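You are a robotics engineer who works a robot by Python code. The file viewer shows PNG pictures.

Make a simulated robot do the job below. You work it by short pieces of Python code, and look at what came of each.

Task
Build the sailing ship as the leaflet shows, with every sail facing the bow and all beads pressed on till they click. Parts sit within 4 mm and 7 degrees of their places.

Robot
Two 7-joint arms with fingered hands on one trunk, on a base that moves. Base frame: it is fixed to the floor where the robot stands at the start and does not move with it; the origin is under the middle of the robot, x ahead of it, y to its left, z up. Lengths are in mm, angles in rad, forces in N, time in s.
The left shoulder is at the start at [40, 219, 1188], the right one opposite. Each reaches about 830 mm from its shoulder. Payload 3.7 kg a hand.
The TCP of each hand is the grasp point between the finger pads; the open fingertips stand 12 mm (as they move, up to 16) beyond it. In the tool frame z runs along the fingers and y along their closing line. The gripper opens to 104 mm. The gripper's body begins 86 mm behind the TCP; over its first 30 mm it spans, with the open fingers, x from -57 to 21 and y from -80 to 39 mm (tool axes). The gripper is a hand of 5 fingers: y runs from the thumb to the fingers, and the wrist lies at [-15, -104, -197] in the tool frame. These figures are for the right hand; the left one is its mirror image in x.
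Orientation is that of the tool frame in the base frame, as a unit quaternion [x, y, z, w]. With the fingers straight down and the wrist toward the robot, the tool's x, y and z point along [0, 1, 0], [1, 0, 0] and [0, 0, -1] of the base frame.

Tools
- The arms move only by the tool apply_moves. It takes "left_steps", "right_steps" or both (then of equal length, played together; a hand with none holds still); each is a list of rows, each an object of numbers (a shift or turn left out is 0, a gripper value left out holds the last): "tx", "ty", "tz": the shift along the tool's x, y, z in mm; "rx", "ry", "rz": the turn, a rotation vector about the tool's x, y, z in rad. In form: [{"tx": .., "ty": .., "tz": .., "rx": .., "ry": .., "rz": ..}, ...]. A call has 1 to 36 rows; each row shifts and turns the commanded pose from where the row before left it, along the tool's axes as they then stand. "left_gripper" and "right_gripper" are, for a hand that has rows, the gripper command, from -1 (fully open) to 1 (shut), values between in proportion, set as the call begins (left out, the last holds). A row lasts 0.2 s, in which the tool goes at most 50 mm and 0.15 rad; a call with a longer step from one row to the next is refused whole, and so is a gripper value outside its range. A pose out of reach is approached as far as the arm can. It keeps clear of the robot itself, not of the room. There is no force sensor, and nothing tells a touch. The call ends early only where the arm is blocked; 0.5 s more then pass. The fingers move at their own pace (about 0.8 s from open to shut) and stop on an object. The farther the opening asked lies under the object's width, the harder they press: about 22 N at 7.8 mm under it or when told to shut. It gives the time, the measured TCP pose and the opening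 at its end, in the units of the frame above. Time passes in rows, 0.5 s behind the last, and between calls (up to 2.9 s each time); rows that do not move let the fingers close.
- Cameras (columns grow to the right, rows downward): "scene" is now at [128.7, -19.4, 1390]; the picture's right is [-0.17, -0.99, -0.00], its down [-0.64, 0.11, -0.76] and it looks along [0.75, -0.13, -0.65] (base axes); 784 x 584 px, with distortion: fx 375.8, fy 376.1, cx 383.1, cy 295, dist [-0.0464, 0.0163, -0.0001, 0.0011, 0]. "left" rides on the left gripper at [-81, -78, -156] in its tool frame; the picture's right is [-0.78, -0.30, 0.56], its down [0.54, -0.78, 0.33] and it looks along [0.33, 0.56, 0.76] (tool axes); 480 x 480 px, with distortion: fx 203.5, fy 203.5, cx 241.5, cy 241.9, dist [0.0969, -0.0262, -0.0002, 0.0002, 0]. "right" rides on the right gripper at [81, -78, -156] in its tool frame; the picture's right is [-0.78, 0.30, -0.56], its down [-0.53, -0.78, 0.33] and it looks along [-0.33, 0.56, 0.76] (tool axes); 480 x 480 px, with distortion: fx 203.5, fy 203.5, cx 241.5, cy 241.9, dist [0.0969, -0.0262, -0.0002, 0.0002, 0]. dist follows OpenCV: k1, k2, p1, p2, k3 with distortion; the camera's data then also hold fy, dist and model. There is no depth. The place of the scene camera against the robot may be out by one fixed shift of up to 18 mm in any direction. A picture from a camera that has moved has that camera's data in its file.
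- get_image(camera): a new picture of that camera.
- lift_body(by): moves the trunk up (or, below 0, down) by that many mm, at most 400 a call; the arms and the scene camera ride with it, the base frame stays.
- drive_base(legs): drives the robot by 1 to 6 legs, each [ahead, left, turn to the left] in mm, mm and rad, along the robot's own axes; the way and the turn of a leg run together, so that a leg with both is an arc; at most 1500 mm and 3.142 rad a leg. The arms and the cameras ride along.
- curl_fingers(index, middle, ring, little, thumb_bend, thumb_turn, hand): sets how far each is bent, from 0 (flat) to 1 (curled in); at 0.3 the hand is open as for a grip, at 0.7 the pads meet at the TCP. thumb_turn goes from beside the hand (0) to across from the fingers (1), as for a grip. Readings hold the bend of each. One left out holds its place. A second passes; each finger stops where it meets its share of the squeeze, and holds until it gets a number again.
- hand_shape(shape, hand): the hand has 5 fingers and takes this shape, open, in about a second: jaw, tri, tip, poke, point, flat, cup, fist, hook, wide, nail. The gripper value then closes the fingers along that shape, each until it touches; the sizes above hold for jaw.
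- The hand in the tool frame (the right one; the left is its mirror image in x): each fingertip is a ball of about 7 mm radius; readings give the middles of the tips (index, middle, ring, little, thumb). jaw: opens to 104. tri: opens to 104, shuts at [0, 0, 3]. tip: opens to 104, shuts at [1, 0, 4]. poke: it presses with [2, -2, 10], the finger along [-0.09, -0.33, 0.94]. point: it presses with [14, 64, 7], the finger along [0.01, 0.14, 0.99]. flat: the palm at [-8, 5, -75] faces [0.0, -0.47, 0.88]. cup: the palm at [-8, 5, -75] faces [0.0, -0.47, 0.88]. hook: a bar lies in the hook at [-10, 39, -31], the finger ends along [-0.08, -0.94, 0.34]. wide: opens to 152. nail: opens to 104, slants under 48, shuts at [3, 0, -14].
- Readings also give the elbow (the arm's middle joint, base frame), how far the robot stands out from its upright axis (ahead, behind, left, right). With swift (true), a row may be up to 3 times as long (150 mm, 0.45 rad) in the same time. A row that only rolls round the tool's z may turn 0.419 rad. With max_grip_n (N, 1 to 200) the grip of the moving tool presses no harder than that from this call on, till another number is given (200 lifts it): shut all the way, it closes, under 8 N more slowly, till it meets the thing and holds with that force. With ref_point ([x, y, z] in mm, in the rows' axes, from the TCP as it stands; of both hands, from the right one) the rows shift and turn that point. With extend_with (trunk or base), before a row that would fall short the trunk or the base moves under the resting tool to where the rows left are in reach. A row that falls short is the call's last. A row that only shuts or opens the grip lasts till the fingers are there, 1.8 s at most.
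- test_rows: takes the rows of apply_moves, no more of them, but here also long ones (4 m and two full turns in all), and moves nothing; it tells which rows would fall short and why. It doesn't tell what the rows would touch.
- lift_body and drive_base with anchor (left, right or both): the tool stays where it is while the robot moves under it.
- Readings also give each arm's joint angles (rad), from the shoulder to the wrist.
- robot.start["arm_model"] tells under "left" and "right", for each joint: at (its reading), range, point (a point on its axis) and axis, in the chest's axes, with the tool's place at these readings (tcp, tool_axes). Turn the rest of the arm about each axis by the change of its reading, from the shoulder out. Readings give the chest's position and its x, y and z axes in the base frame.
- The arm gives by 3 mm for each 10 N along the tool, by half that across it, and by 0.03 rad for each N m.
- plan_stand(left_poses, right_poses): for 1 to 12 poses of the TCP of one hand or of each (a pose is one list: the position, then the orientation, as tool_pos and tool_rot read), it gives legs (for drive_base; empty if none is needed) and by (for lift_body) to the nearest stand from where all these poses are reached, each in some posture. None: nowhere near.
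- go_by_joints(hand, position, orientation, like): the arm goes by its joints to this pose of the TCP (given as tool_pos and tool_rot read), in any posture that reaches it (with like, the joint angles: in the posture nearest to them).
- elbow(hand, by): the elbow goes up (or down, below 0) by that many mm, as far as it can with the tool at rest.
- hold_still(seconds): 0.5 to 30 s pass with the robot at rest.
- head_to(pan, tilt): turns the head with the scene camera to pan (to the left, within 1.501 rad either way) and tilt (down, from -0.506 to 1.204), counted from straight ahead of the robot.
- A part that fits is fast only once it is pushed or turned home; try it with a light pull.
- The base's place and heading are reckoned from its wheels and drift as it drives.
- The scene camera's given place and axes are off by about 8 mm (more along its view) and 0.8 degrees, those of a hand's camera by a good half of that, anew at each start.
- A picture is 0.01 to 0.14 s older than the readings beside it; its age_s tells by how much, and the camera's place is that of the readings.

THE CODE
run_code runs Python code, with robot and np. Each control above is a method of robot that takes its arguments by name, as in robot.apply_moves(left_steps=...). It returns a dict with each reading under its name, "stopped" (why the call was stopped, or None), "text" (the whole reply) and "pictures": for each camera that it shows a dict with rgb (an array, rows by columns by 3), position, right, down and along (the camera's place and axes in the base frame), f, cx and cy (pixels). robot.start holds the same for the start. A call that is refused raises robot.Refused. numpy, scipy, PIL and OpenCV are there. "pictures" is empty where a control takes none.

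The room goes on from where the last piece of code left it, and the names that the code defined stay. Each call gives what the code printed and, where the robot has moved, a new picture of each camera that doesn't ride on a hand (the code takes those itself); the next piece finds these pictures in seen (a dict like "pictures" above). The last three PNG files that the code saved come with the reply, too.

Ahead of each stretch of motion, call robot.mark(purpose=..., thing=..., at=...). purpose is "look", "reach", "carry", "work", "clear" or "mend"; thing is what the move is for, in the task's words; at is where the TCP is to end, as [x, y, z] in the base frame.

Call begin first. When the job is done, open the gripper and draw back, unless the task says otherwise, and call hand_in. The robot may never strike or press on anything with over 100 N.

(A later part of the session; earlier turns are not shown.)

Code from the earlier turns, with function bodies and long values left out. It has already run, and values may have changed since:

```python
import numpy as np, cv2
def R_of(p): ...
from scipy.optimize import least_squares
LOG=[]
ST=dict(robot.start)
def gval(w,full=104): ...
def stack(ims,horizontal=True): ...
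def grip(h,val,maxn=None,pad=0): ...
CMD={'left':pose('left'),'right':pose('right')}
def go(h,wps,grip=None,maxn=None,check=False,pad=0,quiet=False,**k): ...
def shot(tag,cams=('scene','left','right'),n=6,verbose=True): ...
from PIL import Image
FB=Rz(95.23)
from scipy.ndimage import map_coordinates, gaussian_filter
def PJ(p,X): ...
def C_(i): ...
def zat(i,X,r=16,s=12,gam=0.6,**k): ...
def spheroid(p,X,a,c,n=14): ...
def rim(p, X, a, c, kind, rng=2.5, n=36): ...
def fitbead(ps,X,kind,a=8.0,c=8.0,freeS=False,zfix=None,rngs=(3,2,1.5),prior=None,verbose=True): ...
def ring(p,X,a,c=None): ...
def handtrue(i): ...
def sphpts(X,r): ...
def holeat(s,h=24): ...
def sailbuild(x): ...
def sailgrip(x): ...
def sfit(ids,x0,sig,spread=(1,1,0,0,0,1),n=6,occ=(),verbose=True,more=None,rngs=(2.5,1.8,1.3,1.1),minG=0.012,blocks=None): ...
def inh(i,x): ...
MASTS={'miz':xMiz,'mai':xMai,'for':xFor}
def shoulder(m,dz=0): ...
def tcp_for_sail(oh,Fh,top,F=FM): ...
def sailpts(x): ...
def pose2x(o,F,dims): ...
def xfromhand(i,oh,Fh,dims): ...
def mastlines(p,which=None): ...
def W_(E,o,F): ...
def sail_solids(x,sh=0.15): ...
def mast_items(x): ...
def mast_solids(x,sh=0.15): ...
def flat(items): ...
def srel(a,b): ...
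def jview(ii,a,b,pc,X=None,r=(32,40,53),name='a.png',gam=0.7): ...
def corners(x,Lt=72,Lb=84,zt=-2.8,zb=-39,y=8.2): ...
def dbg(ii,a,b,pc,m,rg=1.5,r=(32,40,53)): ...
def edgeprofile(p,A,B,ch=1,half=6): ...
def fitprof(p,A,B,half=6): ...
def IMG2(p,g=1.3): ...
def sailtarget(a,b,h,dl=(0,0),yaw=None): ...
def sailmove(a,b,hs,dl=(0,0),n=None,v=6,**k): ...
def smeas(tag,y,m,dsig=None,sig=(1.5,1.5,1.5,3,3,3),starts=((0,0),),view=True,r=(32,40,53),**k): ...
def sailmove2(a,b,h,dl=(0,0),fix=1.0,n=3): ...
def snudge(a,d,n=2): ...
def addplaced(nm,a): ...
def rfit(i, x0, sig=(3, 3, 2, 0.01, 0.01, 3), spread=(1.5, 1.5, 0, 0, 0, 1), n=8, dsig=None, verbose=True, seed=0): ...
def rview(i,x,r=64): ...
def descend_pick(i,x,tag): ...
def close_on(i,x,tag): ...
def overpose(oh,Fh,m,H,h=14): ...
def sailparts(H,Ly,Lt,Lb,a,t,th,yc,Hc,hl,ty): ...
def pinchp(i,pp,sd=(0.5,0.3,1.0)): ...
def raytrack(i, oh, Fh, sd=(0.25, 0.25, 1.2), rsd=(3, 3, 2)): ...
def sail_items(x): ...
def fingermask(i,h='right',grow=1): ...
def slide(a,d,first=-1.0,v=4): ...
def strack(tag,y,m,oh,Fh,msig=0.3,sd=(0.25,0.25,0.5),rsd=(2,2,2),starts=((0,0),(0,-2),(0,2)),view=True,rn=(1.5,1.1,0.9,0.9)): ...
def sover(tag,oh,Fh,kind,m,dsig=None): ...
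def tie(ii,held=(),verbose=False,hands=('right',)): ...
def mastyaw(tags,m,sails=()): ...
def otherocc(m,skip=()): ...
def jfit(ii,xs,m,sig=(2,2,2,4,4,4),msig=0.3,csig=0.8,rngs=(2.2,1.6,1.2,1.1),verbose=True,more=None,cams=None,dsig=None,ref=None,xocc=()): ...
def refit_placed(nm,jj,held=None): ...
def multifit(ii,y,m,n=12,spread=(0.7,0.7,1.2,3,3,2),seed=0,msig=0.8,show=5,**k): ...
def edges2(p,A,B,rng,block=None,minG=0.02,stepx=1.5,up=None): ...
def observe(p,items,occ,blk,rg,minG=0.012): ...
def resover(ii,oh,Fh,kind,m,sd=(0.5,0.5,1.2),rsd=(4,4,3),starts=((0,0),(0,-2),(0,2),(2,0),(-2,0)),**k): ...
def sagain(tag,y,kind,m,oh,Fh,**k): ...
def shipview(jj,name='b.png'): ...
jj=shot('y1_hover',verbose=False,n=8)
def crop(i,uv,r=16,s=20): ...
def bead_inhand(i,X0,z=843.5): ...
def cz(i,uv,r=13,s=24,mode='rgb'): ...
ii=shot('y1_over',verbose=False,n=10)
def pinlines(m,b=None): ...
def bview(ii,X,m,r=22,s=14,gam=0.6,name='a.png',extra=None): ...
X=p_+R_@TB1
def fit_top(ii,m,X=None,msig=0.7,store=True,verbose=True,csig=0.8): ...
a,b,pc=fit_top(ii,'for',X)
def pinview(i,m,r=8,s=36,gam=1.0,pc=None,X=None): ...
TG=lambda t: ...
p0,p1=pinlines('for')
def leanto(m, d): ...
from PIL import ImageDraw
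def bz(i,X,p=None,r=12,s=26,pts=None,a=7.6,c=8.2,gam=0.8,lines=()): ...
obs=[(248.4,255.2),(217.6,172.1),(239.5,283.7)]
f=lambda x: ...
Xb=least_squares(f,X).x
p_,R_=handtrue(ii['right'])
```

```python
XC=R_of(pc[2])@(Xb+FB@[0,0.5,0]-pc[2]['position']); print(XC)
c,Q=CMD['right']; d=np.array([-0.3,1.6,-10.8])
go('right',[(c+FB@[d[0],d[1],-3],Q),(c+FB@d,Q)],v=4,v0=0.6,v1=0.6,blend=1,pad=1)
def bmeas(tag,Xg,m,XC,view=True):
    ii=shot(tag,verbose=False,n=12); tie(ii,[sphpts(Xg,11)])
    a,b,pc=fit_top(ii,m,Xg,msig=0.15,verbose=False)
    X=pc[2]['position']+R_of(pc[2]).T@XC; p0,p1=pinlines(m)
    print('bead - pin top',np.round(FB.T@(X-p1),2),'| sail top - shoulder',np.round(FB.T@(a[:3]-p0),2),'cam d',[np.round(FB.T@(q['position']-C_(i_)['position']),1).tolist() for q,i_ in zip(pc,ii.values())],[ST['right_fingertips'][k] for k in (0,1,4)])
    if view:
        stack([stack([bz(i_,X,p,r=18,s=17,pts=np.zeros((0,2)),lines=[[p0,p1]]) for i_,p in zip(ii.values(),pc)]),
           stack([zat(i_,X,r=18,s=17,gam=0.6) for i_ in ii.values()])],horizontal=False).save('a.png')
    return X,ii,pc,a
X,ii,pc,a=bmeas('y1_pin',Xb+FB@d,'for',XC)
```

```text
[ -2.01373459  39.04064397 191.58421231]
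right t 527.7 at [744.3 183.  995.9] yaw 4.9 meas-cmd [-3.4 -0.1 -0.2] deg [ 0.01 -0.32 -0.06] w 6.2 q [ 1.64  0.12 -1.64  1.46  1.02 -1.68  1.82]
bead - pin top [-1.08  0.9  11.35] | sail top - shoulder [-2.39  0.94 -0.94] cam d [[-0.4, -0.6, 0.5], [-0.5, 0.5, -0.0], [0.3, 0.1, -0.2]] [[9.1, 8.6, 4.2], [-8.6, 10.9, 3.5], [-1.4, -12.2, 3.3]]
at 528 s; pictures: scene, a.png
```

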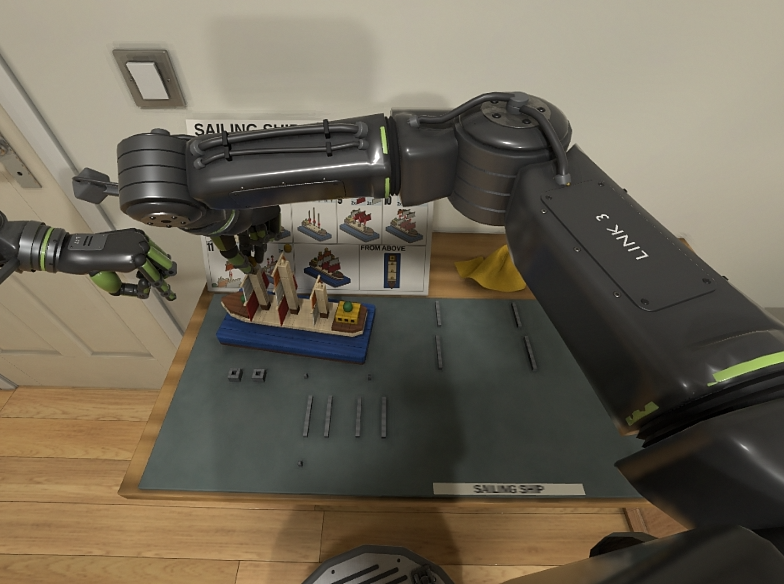

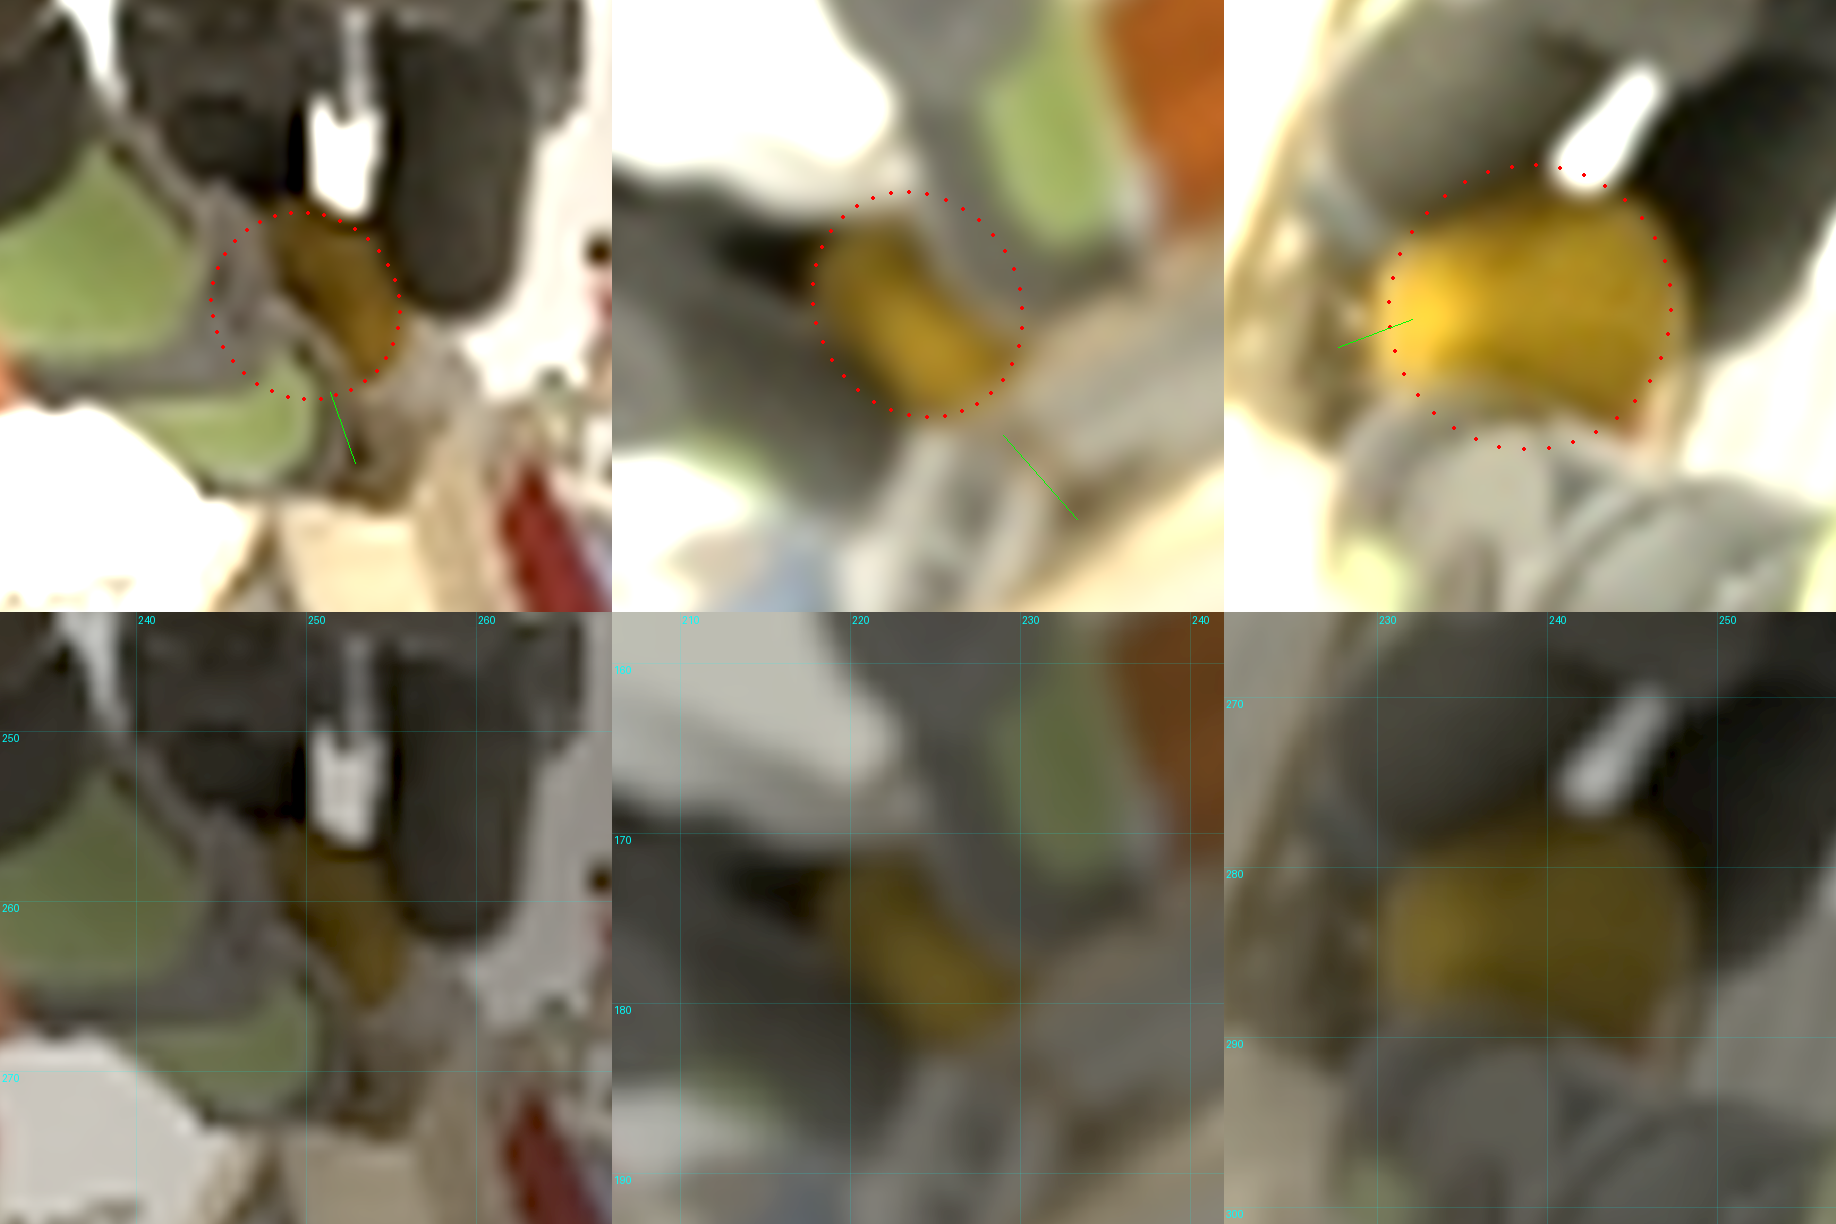

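```python
iprev=ii
c,Q=CMD['right']; d=np.array([0.5,-0.5,-7.4])
go('right',[(c+FB@[d[0],d[1],-0.8],Q),(c+FB@d,Q)],v=1.6,v0=0.6,v1=0.6,blend=1,pad=1)
X,ii,pc,a=bmeas('y1_in',X+FB@d,'for',XC)
stack([crop(k['right'],(237,285),30,14) for k in (iprev,ii)]).save('b.png')
```

```text
right t 529.2 at [745.4 182.  988.5] yaw 4.9 meas-cmd [-2.8 -1.6 -0.2] deg [ 0.01 -0.32 -0.06] w 6.2 q [ 1.63  0.12 -1.65  1.46  1.   -1.68  1.82]
bead - pin top [-1.19  0.22  3.7 ] | sail top - shoulder [-2.03  0.59 -0.04] cam d [[-0.2, -0.1, 0.1], [-0.5, 0.4, 0.1], [0.6, 0.4, -0.6]] [[9.1, 8.6, 4.2], [-8.6, 10.9, 3.5], [-1.4, -12.2, 3.3]]
at 529 s; pictures: scene, a.png, b.png
```

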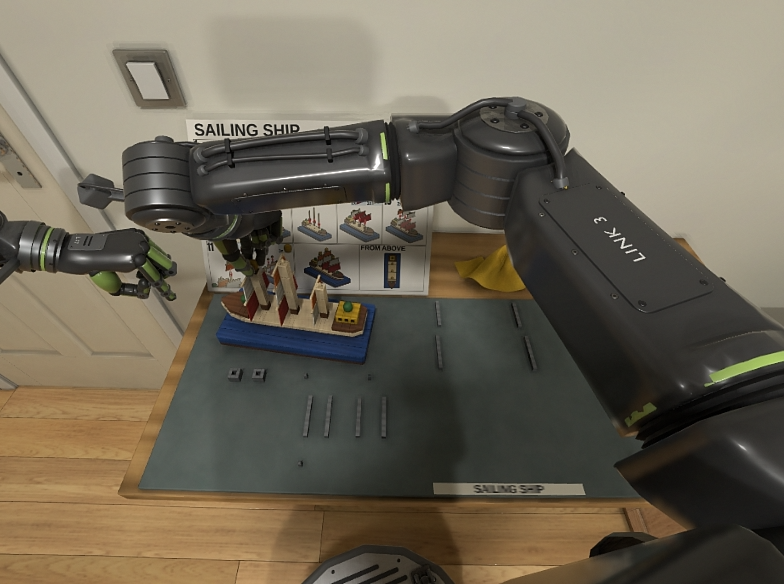

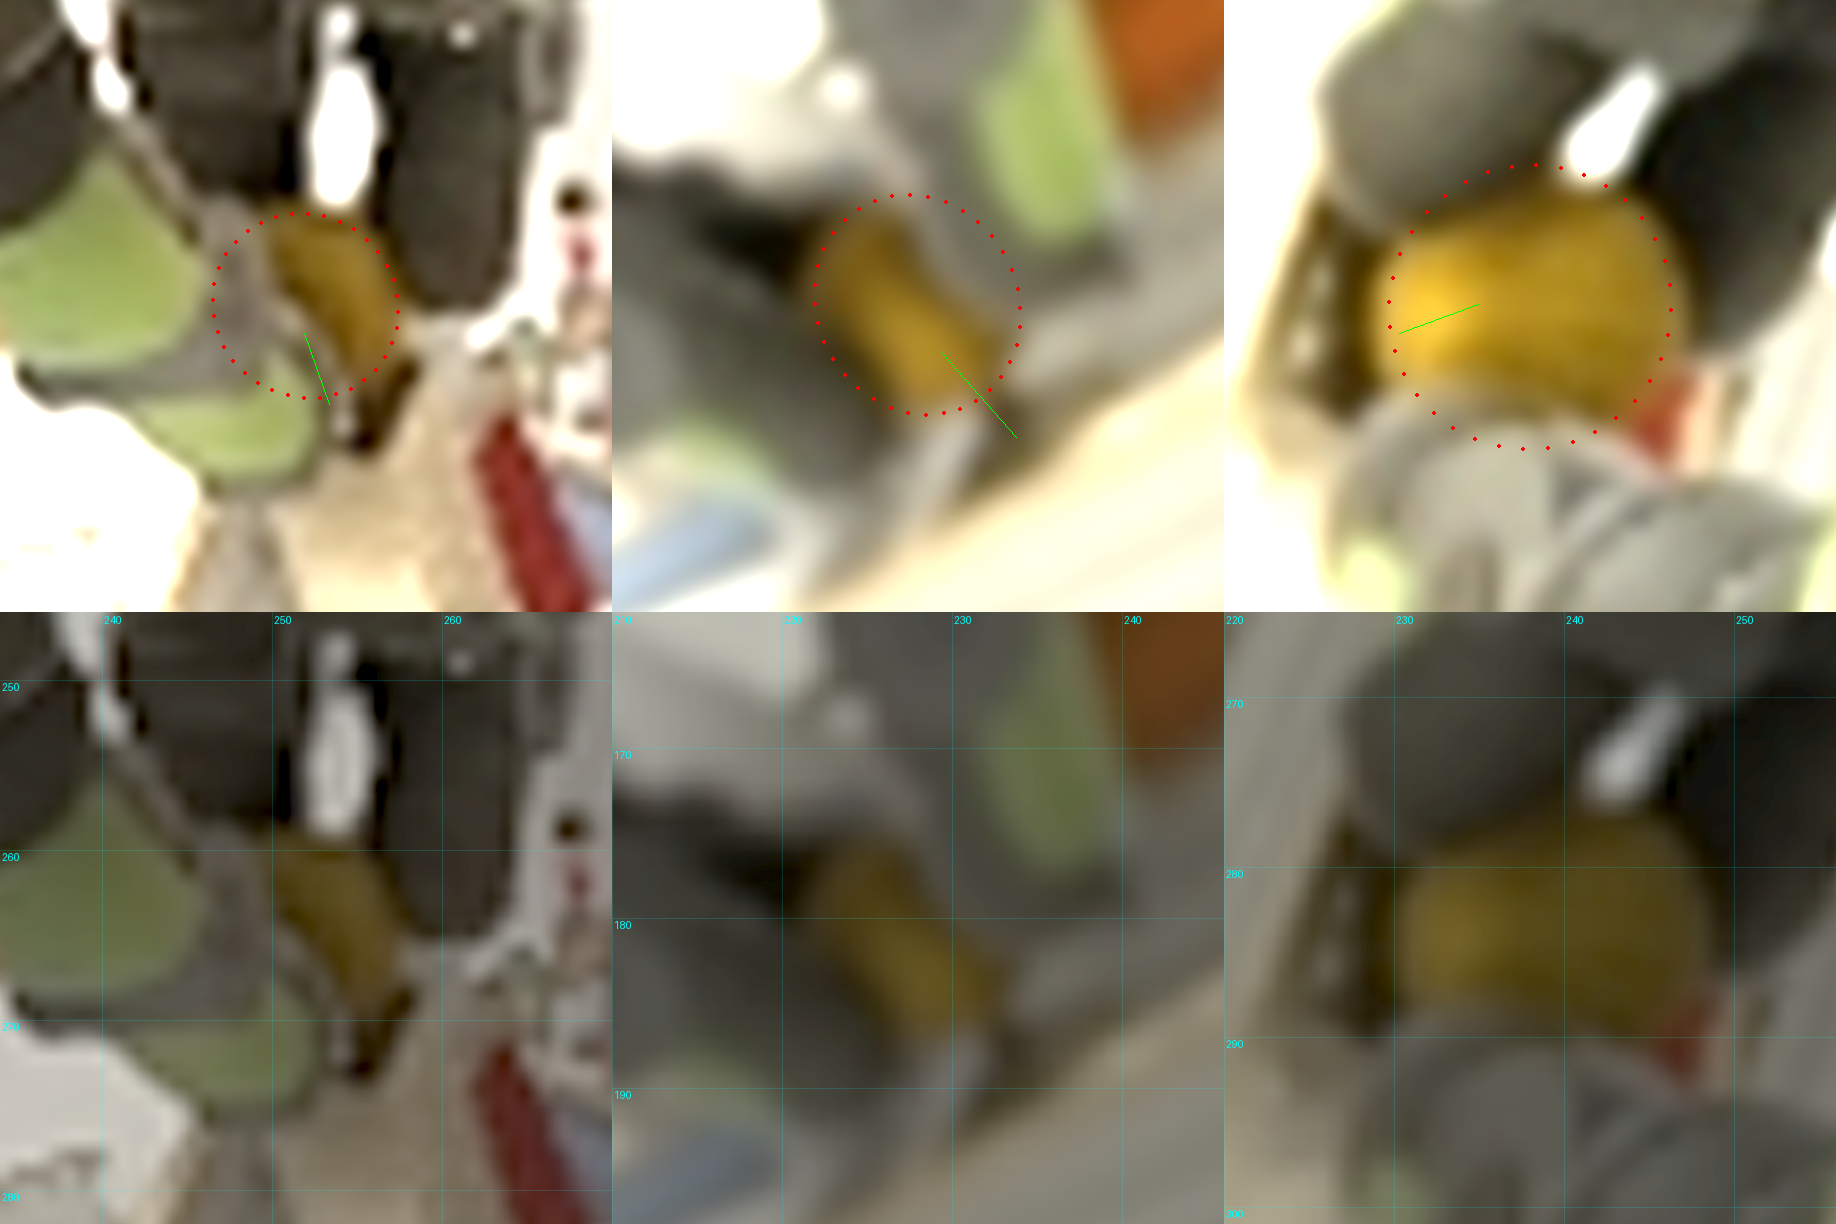

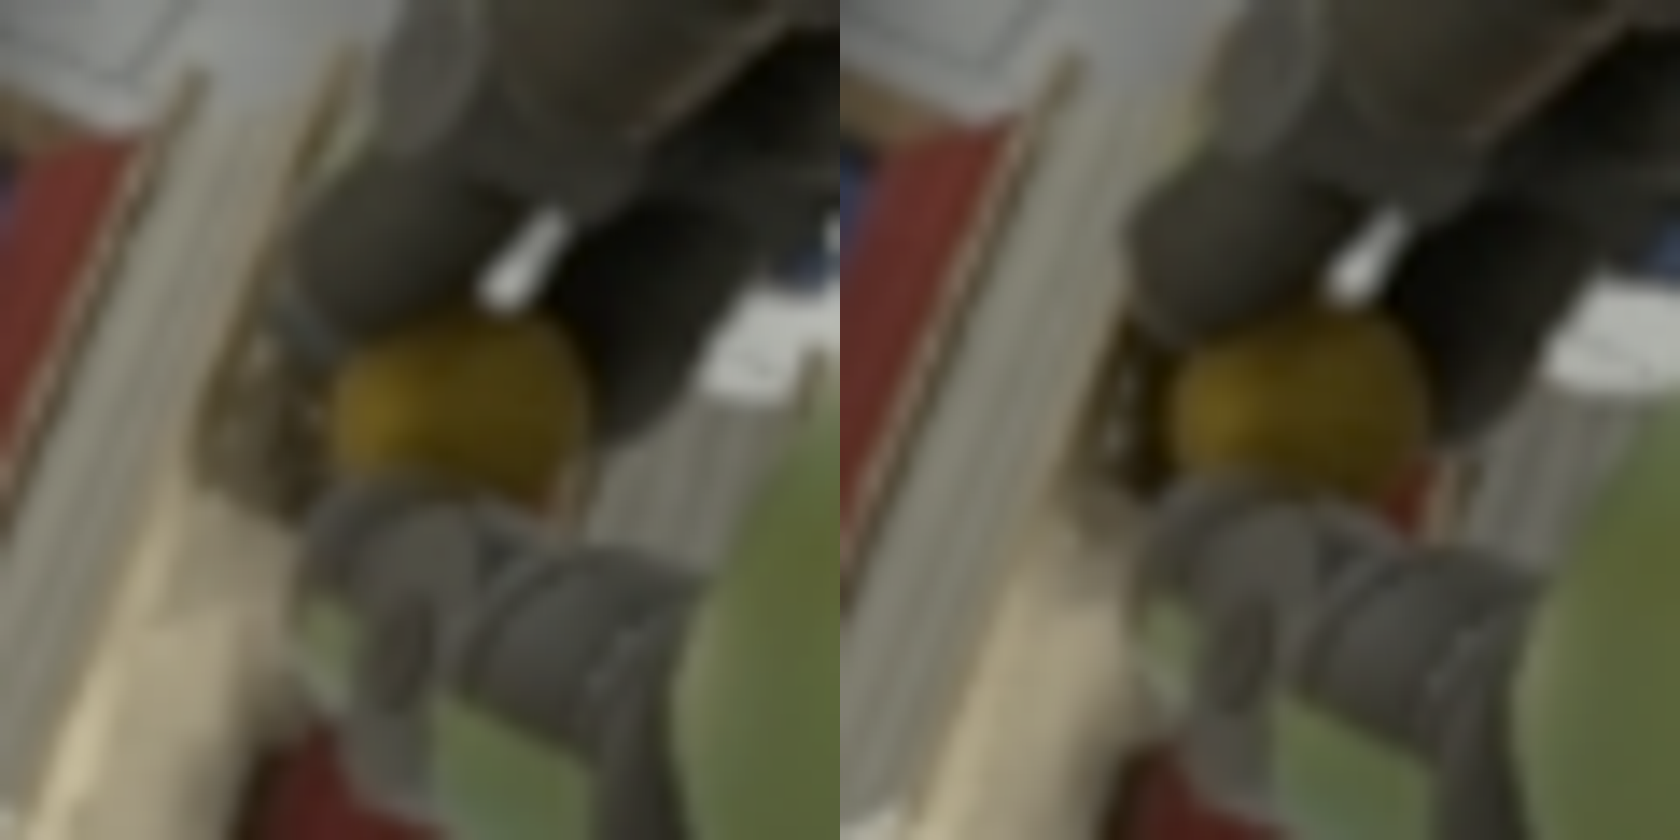

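```python
G=TG('g2_pressed'); xg=fitbead([C_(k) for k in G.values()],[760.6,42.3,913],'g',7.5,8.2); print(xg)
G0=TG('g2_released'); xg0=fitbead([C_(k) for k in G0.values()],[760.6,42.3,915],'g',7.5,8.2); print(xg0)
for t_ in ['g2_on_pin','g2_down_pin','g2_released','g2_press','g2_press2','g2_pressed','g2_pull_closed','g2_pull_up']:
    i_=TG(t_)['right']; p_,R_=handtrue(i_); st=LOG[i_]['st']; print(t_,st['time'],np.round(R_.T@(xg[:3]-p_),1),np.round(st['right_tool_pos'],1),st['right_width'],[st['right_fingertips'][k] for k in (0,1,4)])
for t_ in ['g1over','g1in','g1press','g1free','g1top','press_state','g1_after_press','g1_pull_hover','g1_pull_closed','g1_pull_up']:
    i_=TG(t_).get('right'); 
    if i_ is None: continue
    st=LOG[i_]['st']; print(t_,st['time'],np.round(st['right_tool_pos'],1),st['right_width'],[st['right_fingertips'][k] for k in (0,1,4)])
stack([stack([bz(k,xg[:3],r=14,s=20,a=7.5) for k in G.values()]),stack([bz(k,xg[:3],r=14,s=20,a=7.5) for k in G0.values()])],horizontal=False).save('a.png')
```

```text
bead [759.69  43.77 913.44   7.5    8.2 ] n [30, 36, 36] med 0.65
[759.69360521  43.76761401 913.43902856   7.49580372   8.19755457]
bead [759.87  43.57 914.98   7.49   8.2 ] n [29, 36, 36] med 0.59
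[759.87234913  43.57384881 914.97743024   7.49160013   8.19670677]
g2_on_pin 299.5 [ 1.9 -1.8 12.3] [758.3  44.6 926.8] 7.1 [[9.3, 4.7, 4.5], [-7.3, 7.4, 4.4], [0.0, -14.9, 2.5]]
g2_down_pin 300.6 [ 1.9 -1.9  3.6] [758.2  43.7 919.9] 7.1 [[8.6, 3.8, 3.1], [-9.3, 4.2, 2.0], [-0.5, -11.3, 1.0]]
g2_released 303.0 [ 2.3  3.2 22.2] [753.4  43.5 937.8] 25.6 [[9.1, 19.3, 3.5], [-7.9, 18.7, 3.6], [0.5, -20.6, 3.3]]
g2_press 305.6 [ 2.4  3.1 13.8] [754.   43.5 929.4] 5.0 [[8.3, 9.7, 4.0], [-9.0, 2.9, 0.3], [0.0, -10.5, 2.6]]
g2_press2 306.5 [-0.2  5.9 15.8] [754.2  42.4 929.4] 3.0 [[8.7, 8.9, 4.1], [-9.3, 3.8, 0.5], [0.1, -9.0, 3.1]]
g2_pressed 308.4 [ 1.6 -0.7 18.9] [757.8  44.5 933.1] 29.3 [[7.9, 22.3, 4.1], [-8.1, 21.8, 3.2], [0.8, -22.9, 2.9]]
g2_pull_closed 310.8 [ 2.4 -1.5  7.5] [758.   44.3 923.1] 5.3 [[8.9, 7.5, 5.0], [-9.1, 7.7, 4.1], [0.3, -14.1, 3.2]]
g2_pull_up 311.8 [ 3.  -1.2 12.7] [758.9  42.2 928.5] 3.3 [[9.3, 7.4, 4.7], [-9.2, 7.5, 3.7], [-0.3, -12.7, 2.9]]
g1over 267.0 [745.8 216.2 921.4] 5.0 [[8.1, 5.4, 3.7], [-8.5, 6.2, 3.5], [-0.5, -14.2, 2.8]]
g1in 268.1 [744.6 214.9 913.6] 5.0 [[8.1, 5.4, 3.7], [-8.5, 6.2, 3.5], [-0.5, -14.2, 2.8]]
g1press 269.8 [743.8 212.7 905.4] 0.2 [[8.1, 5.3, 4.9], [-9.2, -3.6, 0.5], [-4.2, -7.9, 0.9]]
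g1free 272.1 [743.9 213.8 929.1] 29.9 [[8.6, 22.1, 3.9], [-8.9, 22.2, 4.1], [0.0, -22.5, 3.8]]
g1top 274.9 [736.6 216.2 913.9] 0.1 [[10.3, 0.8, 4.1], [-9.4, -3.6, 1.1], [0.6, -1.2, 1.6]]
press_state 274.9 [736.6 216.2 913.9] 0.1 [[10.3, 0.8, 4.1], [-9.4, -3.6, 1.1], [0.6, -1.2, 1.6]]
g1_after_press 276.6 [741.  211.3 929.2] 0.1 [[9.0, 2.0, 4.1], [-9.5, -2.9, 1.1], [-0.3, 0.0, 1.1]]
g1_pull_hover 278.2 [744.7 215.3 926.6] 28.6 [[9.2, 23.2, 3.5], [-8.9, 22.4, 4.2], [0.8, -23.8, 2.8]]
g1_pull_closed 280.7 [745.  215.8 907.9] 3.6 [[10.4, 6.8, 4.9], [-9.5, 9.0, 4.8], [-0.3, -15.0, 3.5]]
g1_pull_up 282.0 [744.1 216.5 915.5] 2.6 [[8.2, 3.0, 3.6], [-9.0, 7.7, 4.4], [0.2, -10.7, 3.7]]
at 529 s; pictures: a.png
```

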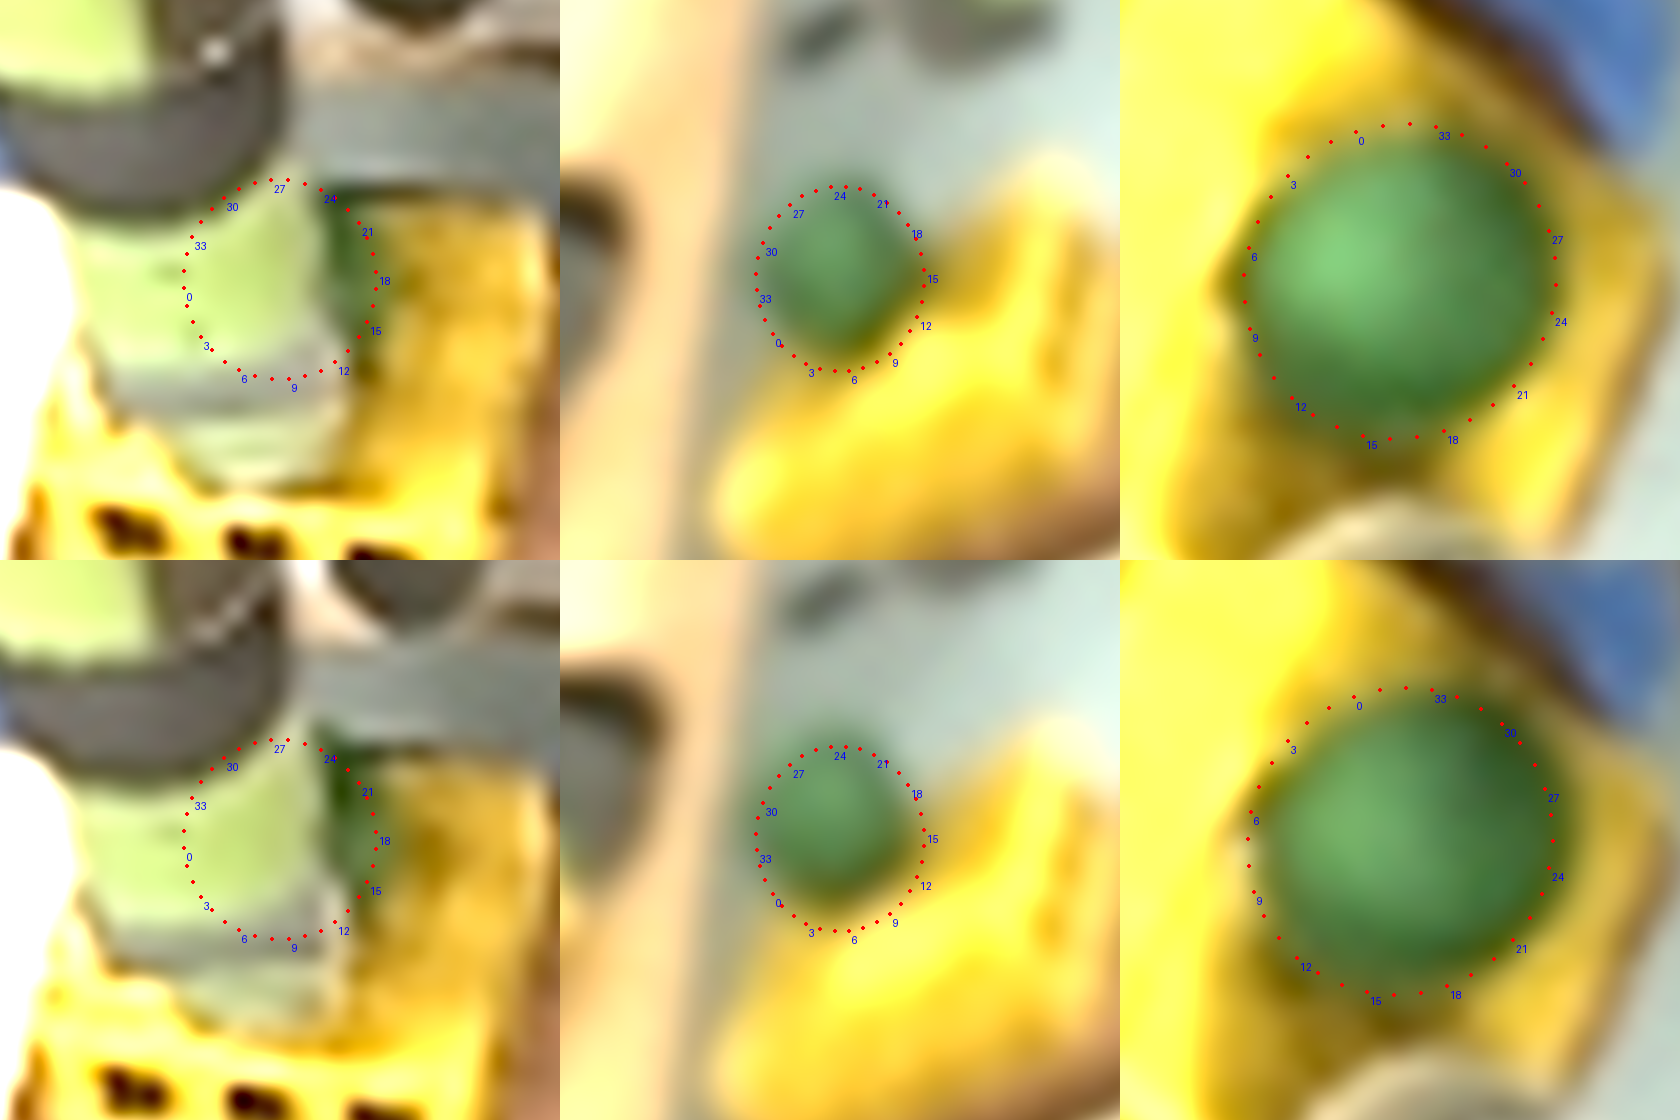

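```python
c,Q=CMD['right']
go('right',[(c+FB@[0.4,0,-2.0],Q)],n=2,v0=1,v1=1,blend=1)
print(ST['right_fingertips'][0],ST['right_fingertips'][4])
NEST=np.array([2.3,3.0,20.5])
p_,R_=handtrue(ii['right']); p_=p_+pc[2]['position']-C_(ii['right'])['position']
Xd=pinlines('for')[1]+FB@[-0.5,0,0.8]
pn=c+(Xd-R_@NEST)-p_; print(np.round(FB.T@(pn-c),2))
robot.mark(purpose='work',thing='yellow bead',at=[float(v) for v in pn-[0,0,17]])
grip('right',gval(24),pad=0)
c,Q=CMD['right']
go('right',[(c+[0,0,8],Q),(pn,Q)],v=6,blend=2,pad=1)
ii=shot('y1_rel',verbose=False,n=12); tie(ii,[sphpts(Xd,11)])
a,b,pc=fit_top(ii,'for',Xd,msig=0.15,verbose=False); print('sail top - shoulder',np.round(FB.T@(a[:3]-pinlines('for')[0]),2))
stack([stack([bz(i_,Xd,p,r=18,s=17,pts=np.zeros((0,2))) for i_,p in zip(ii.values(),pc)]),stack([zat(i_,Xd,r=18,s=17,gam=0.6) for i_ in ii.values()])],horizontal=False).save('a.png')
```

```text
right t 530.1 at [745.  182.9 986.5] yaw 4.9 meas-cmd [-3.2 -1.1 -0.2] deg [ 0.01 -0.32 -0.06] w 7.5 q [ 1.63  0.12 -1.65  1.46  1.   -1.67  1.82]
[9.1, 8.6, 4.2] [0.0, -12.4, 3.0]
[ 0.29  1.98 13.49]
right [744.9 182.9 986.6] yaw 4.9 z-axis [ 0.006  0.    -1.   ] w 24.7 q [ 1.63  0.12 -1.65  1.46  1.   -1.67  1.82] elbow [719.2, -125.5, 1206.2]
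t 531.4 stopped None chest [295.3, -118.1, 1185.3]
[[9.2, 19.1, 4.1], [-7.8, 18.6, 4.5], [-24.6, -6.9, -56.2], [-36.5, -7.2, -64.1], [0.3, -20.7, 2.8]]
right t 532.7 at [ 742.3  182.5 1002.2] yaw 4.9 meas-cmd [-3.9 -1.2 -0. ] deg [ 0.01 -0.32 -0.06] w 24.7 q [ 1.65  0.12 -1.63  1.46  1.02 -1.7   1.81]
sail top - shoulder [-1.4   0.74  0.17]
at 533 s; pictures: scene, a.png
```

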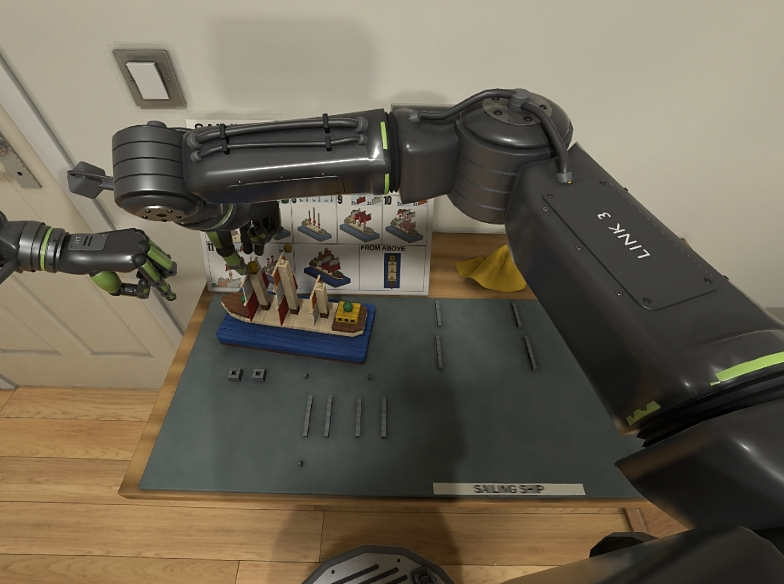

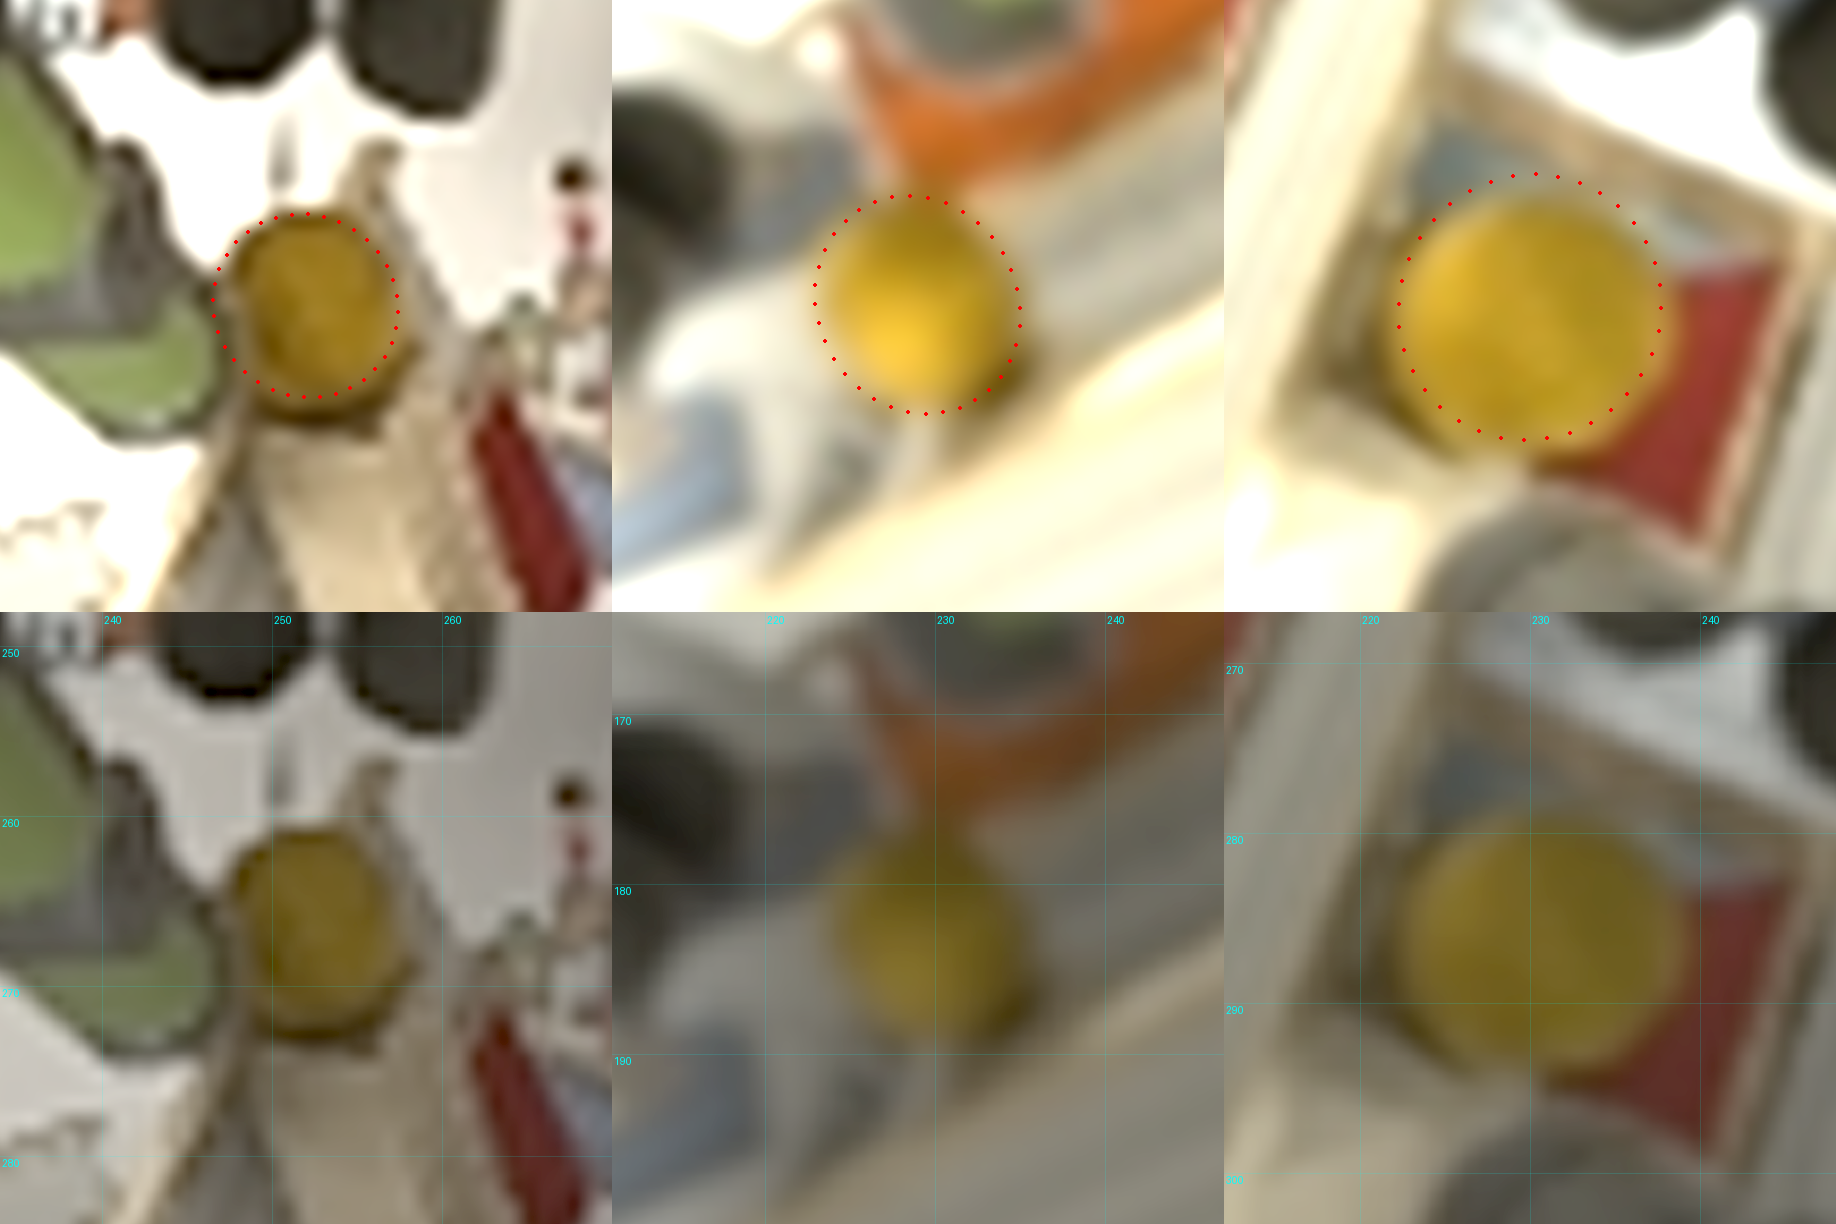

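```python
def bfree(ii,pc,X,m,name='a.png'):
    x=fitbead(pc,X,'y',8.0,8.9,verbose=False); p0,p1=pinlines(m); p_,R_=handtrue(ii['right']); p_=p_+pc[2]['position']-C_(ii['right'])['position']
    per=[]
    for p in pc:
        U,ok=rim(p,x[:3],8.0,8.9,'y',1.5); P=PJ(p,spheroid(p,x[:3],8.0,8.9,36))[ok]; nn=P-PJ(p,x[:3])[0]; nn/=np.linalg.norm(nn,axis=1)[:,None]
        z=np.linalg.lstsq(np.c_[nn,np.ones(len(nn))],((U-P)*nn).sum(1),rcond=None)[0]; per.append(np.round(PJ(p,x[:3])[0]+z[:2],2).tolist()+[round(z[2],2),int(ok.sum())])
    print('bead - pin top',np.round(FB.T@(x[:3]-p1),2),'in hand',np.round(R_.T@(x[:3]-p_),2),per)
    stack([stack([bz(i_,x[:3],p,r=18,s=17,pts=rim(p,x[:3],8.0,8.9,'y',1.5)[0],a=8.0,c=8.9) for i_,p in zip(ii.values(),pc)]),stack([zat(i_,x[:3],r=18,s=17,gam=0.6) for i_ in ii.values()])],horizontal=False).save(name)
    return x[:3],R_.T@(x[:3]-p_)
Xpre,tpre=bfree(ii,pc,Xd,'for'); iipre=ii; pcpre=pc
```

```text
bead - pin top [-0.9   1.28 -0.5 ] in hand [ 1.4   1.15 22.48] [[252.36, 267.38, np.float64(0.08), 33], [230.28, 183.42, np.float64(-0.7), 35], [229.81, 286.95, np.float64(0.08), 36]]
at 533 s; pictures: a.png
```

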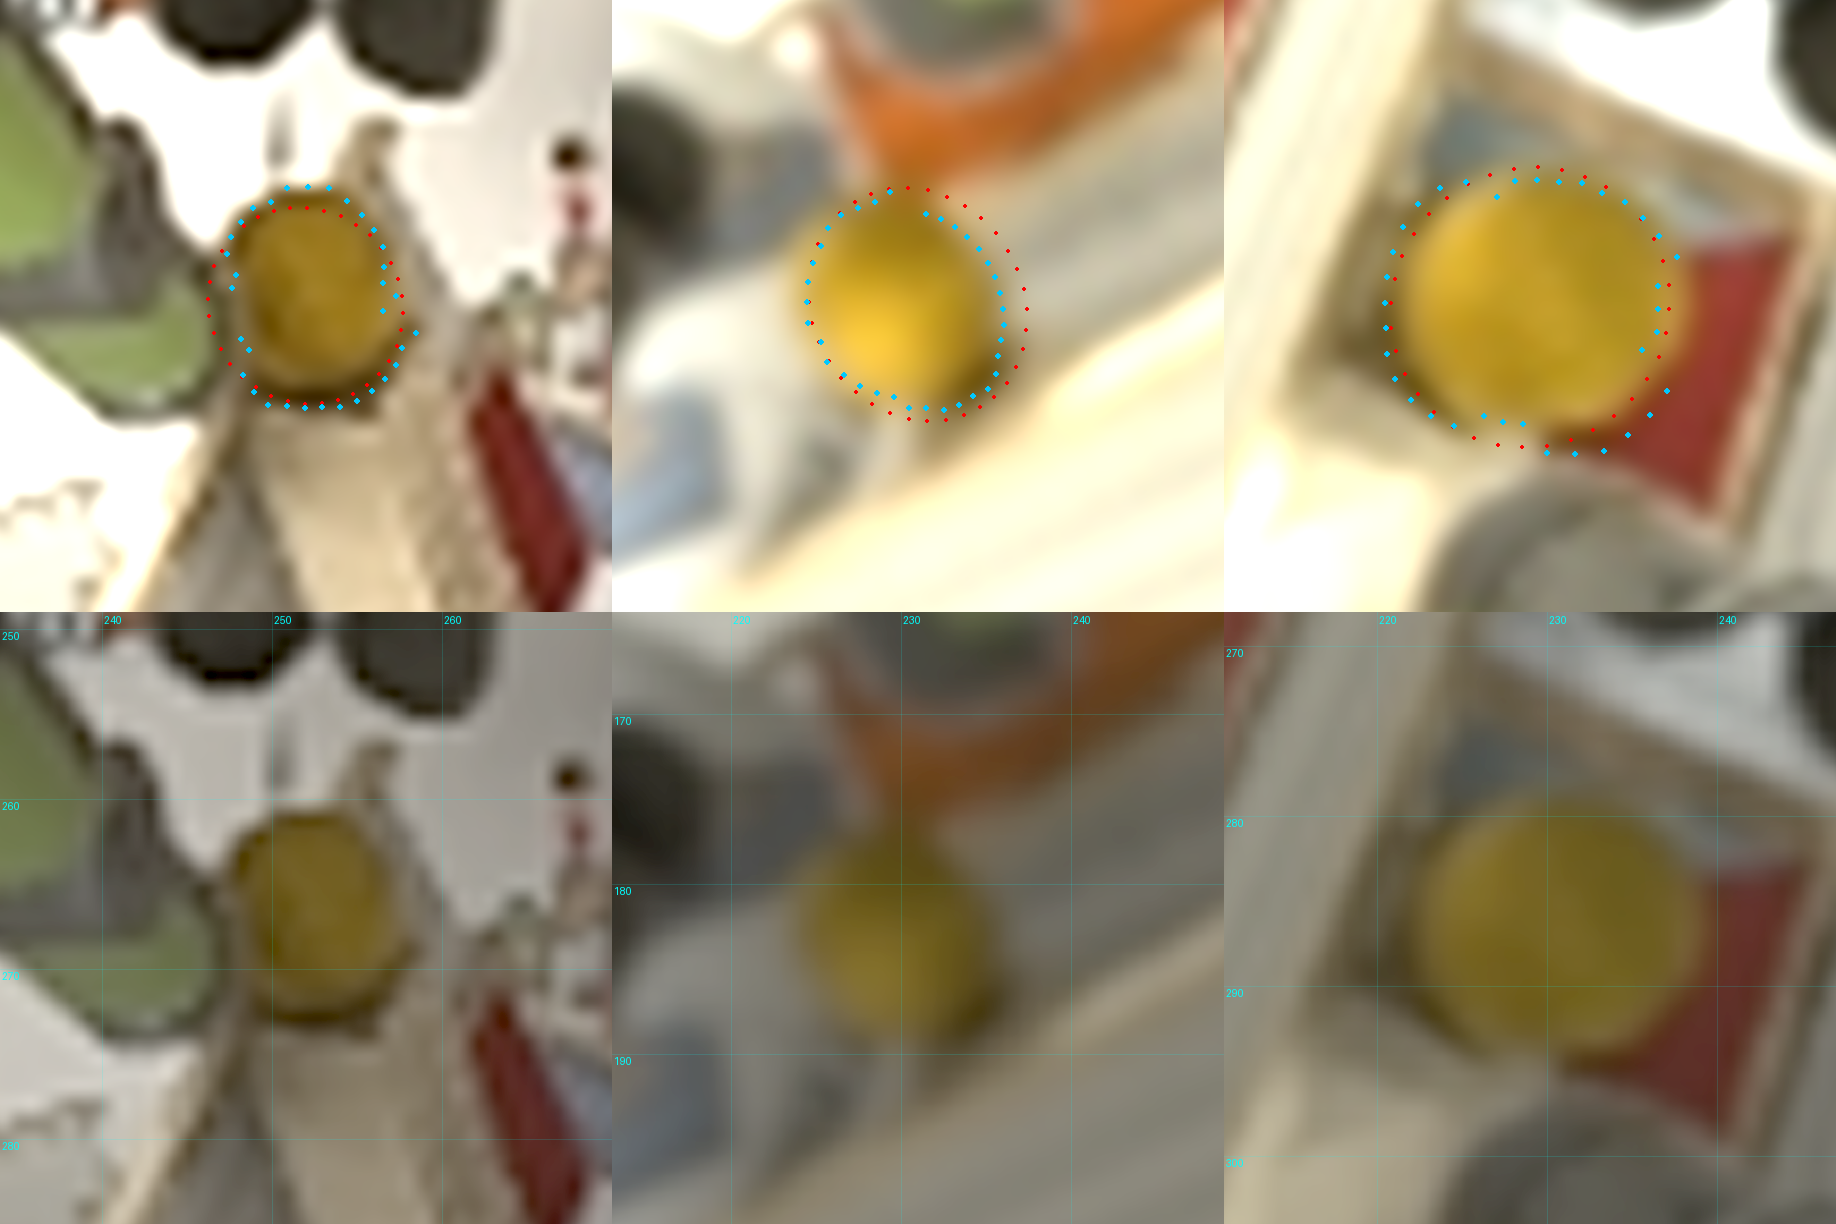

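```python
c,Q=CMD['right']; pn=c+FB@[-0.8,1.2,0]
go('right',[(pn,Q)],grip=gval(3),maxn=22,n=2,v0=1,v1=1,blend=1,pad=1); print(ST['right_fingertips'],ST['right_width'])
go('right',[(pn-[0,0,16],Q)],v=3.5,v0=0.8,v1=0.7,blend=1,pad=1); print(ST['right_fingertips'],ST['right_width'])
ii=shot('y1_press',verbose=False,n=8); tie(ii,[sphpts(Xd,11)])
stack([stack([zat(i_,Xd,r=24,s=13,gam=0.6,lines=[ring(C_(i_),Xd+FB@[-0.5,0.8,-0.4],7.6,8.2)]) for i_ in ii.values()]),stack([zat(i_,Xd-[0,0,40],r=78,s=4,gam=0.6) for i_ in ii.values()])],horizontal=False).save('a.png')
```

```text
right t 534.6 at [ 741.7  182.6 1000.4] yaw 4.9 meas-cmd [-3.4 -0.2 -1.8] deg [ 0.01 -0.32 -0.06] w 1.3 q [ 1.65  0.12 -1.63  1.47  1.02 -1.7   1.82]
[[7.8, 7.5, 4.0], [-8.7, 7.9, 4.7], [-25.4, -7.1, -56.0], [-35.8, -8.4, -62.9], [-0.1, -6.8, 3.1]] 1.3
right t 536.5 at [743.5 182.1 988.7] yaw 4.8 meas-cmd [-1.6 -0.7  2.5] deg [ 0.18 -0.48 -0.22] w 4.7 q [ 1.62  0.12 -1.64  1.47  1.   -1.68  1.83]
[[8.5, 10.1, 4.3], [-8.9, 9.2, 3.8], [-25.4, -7.1, -56.0], [-36.0, -8.4, -61.4], [0.1, -10.5, 3.1]] 4.7
at 537 s; pictures: scene, a.png
```

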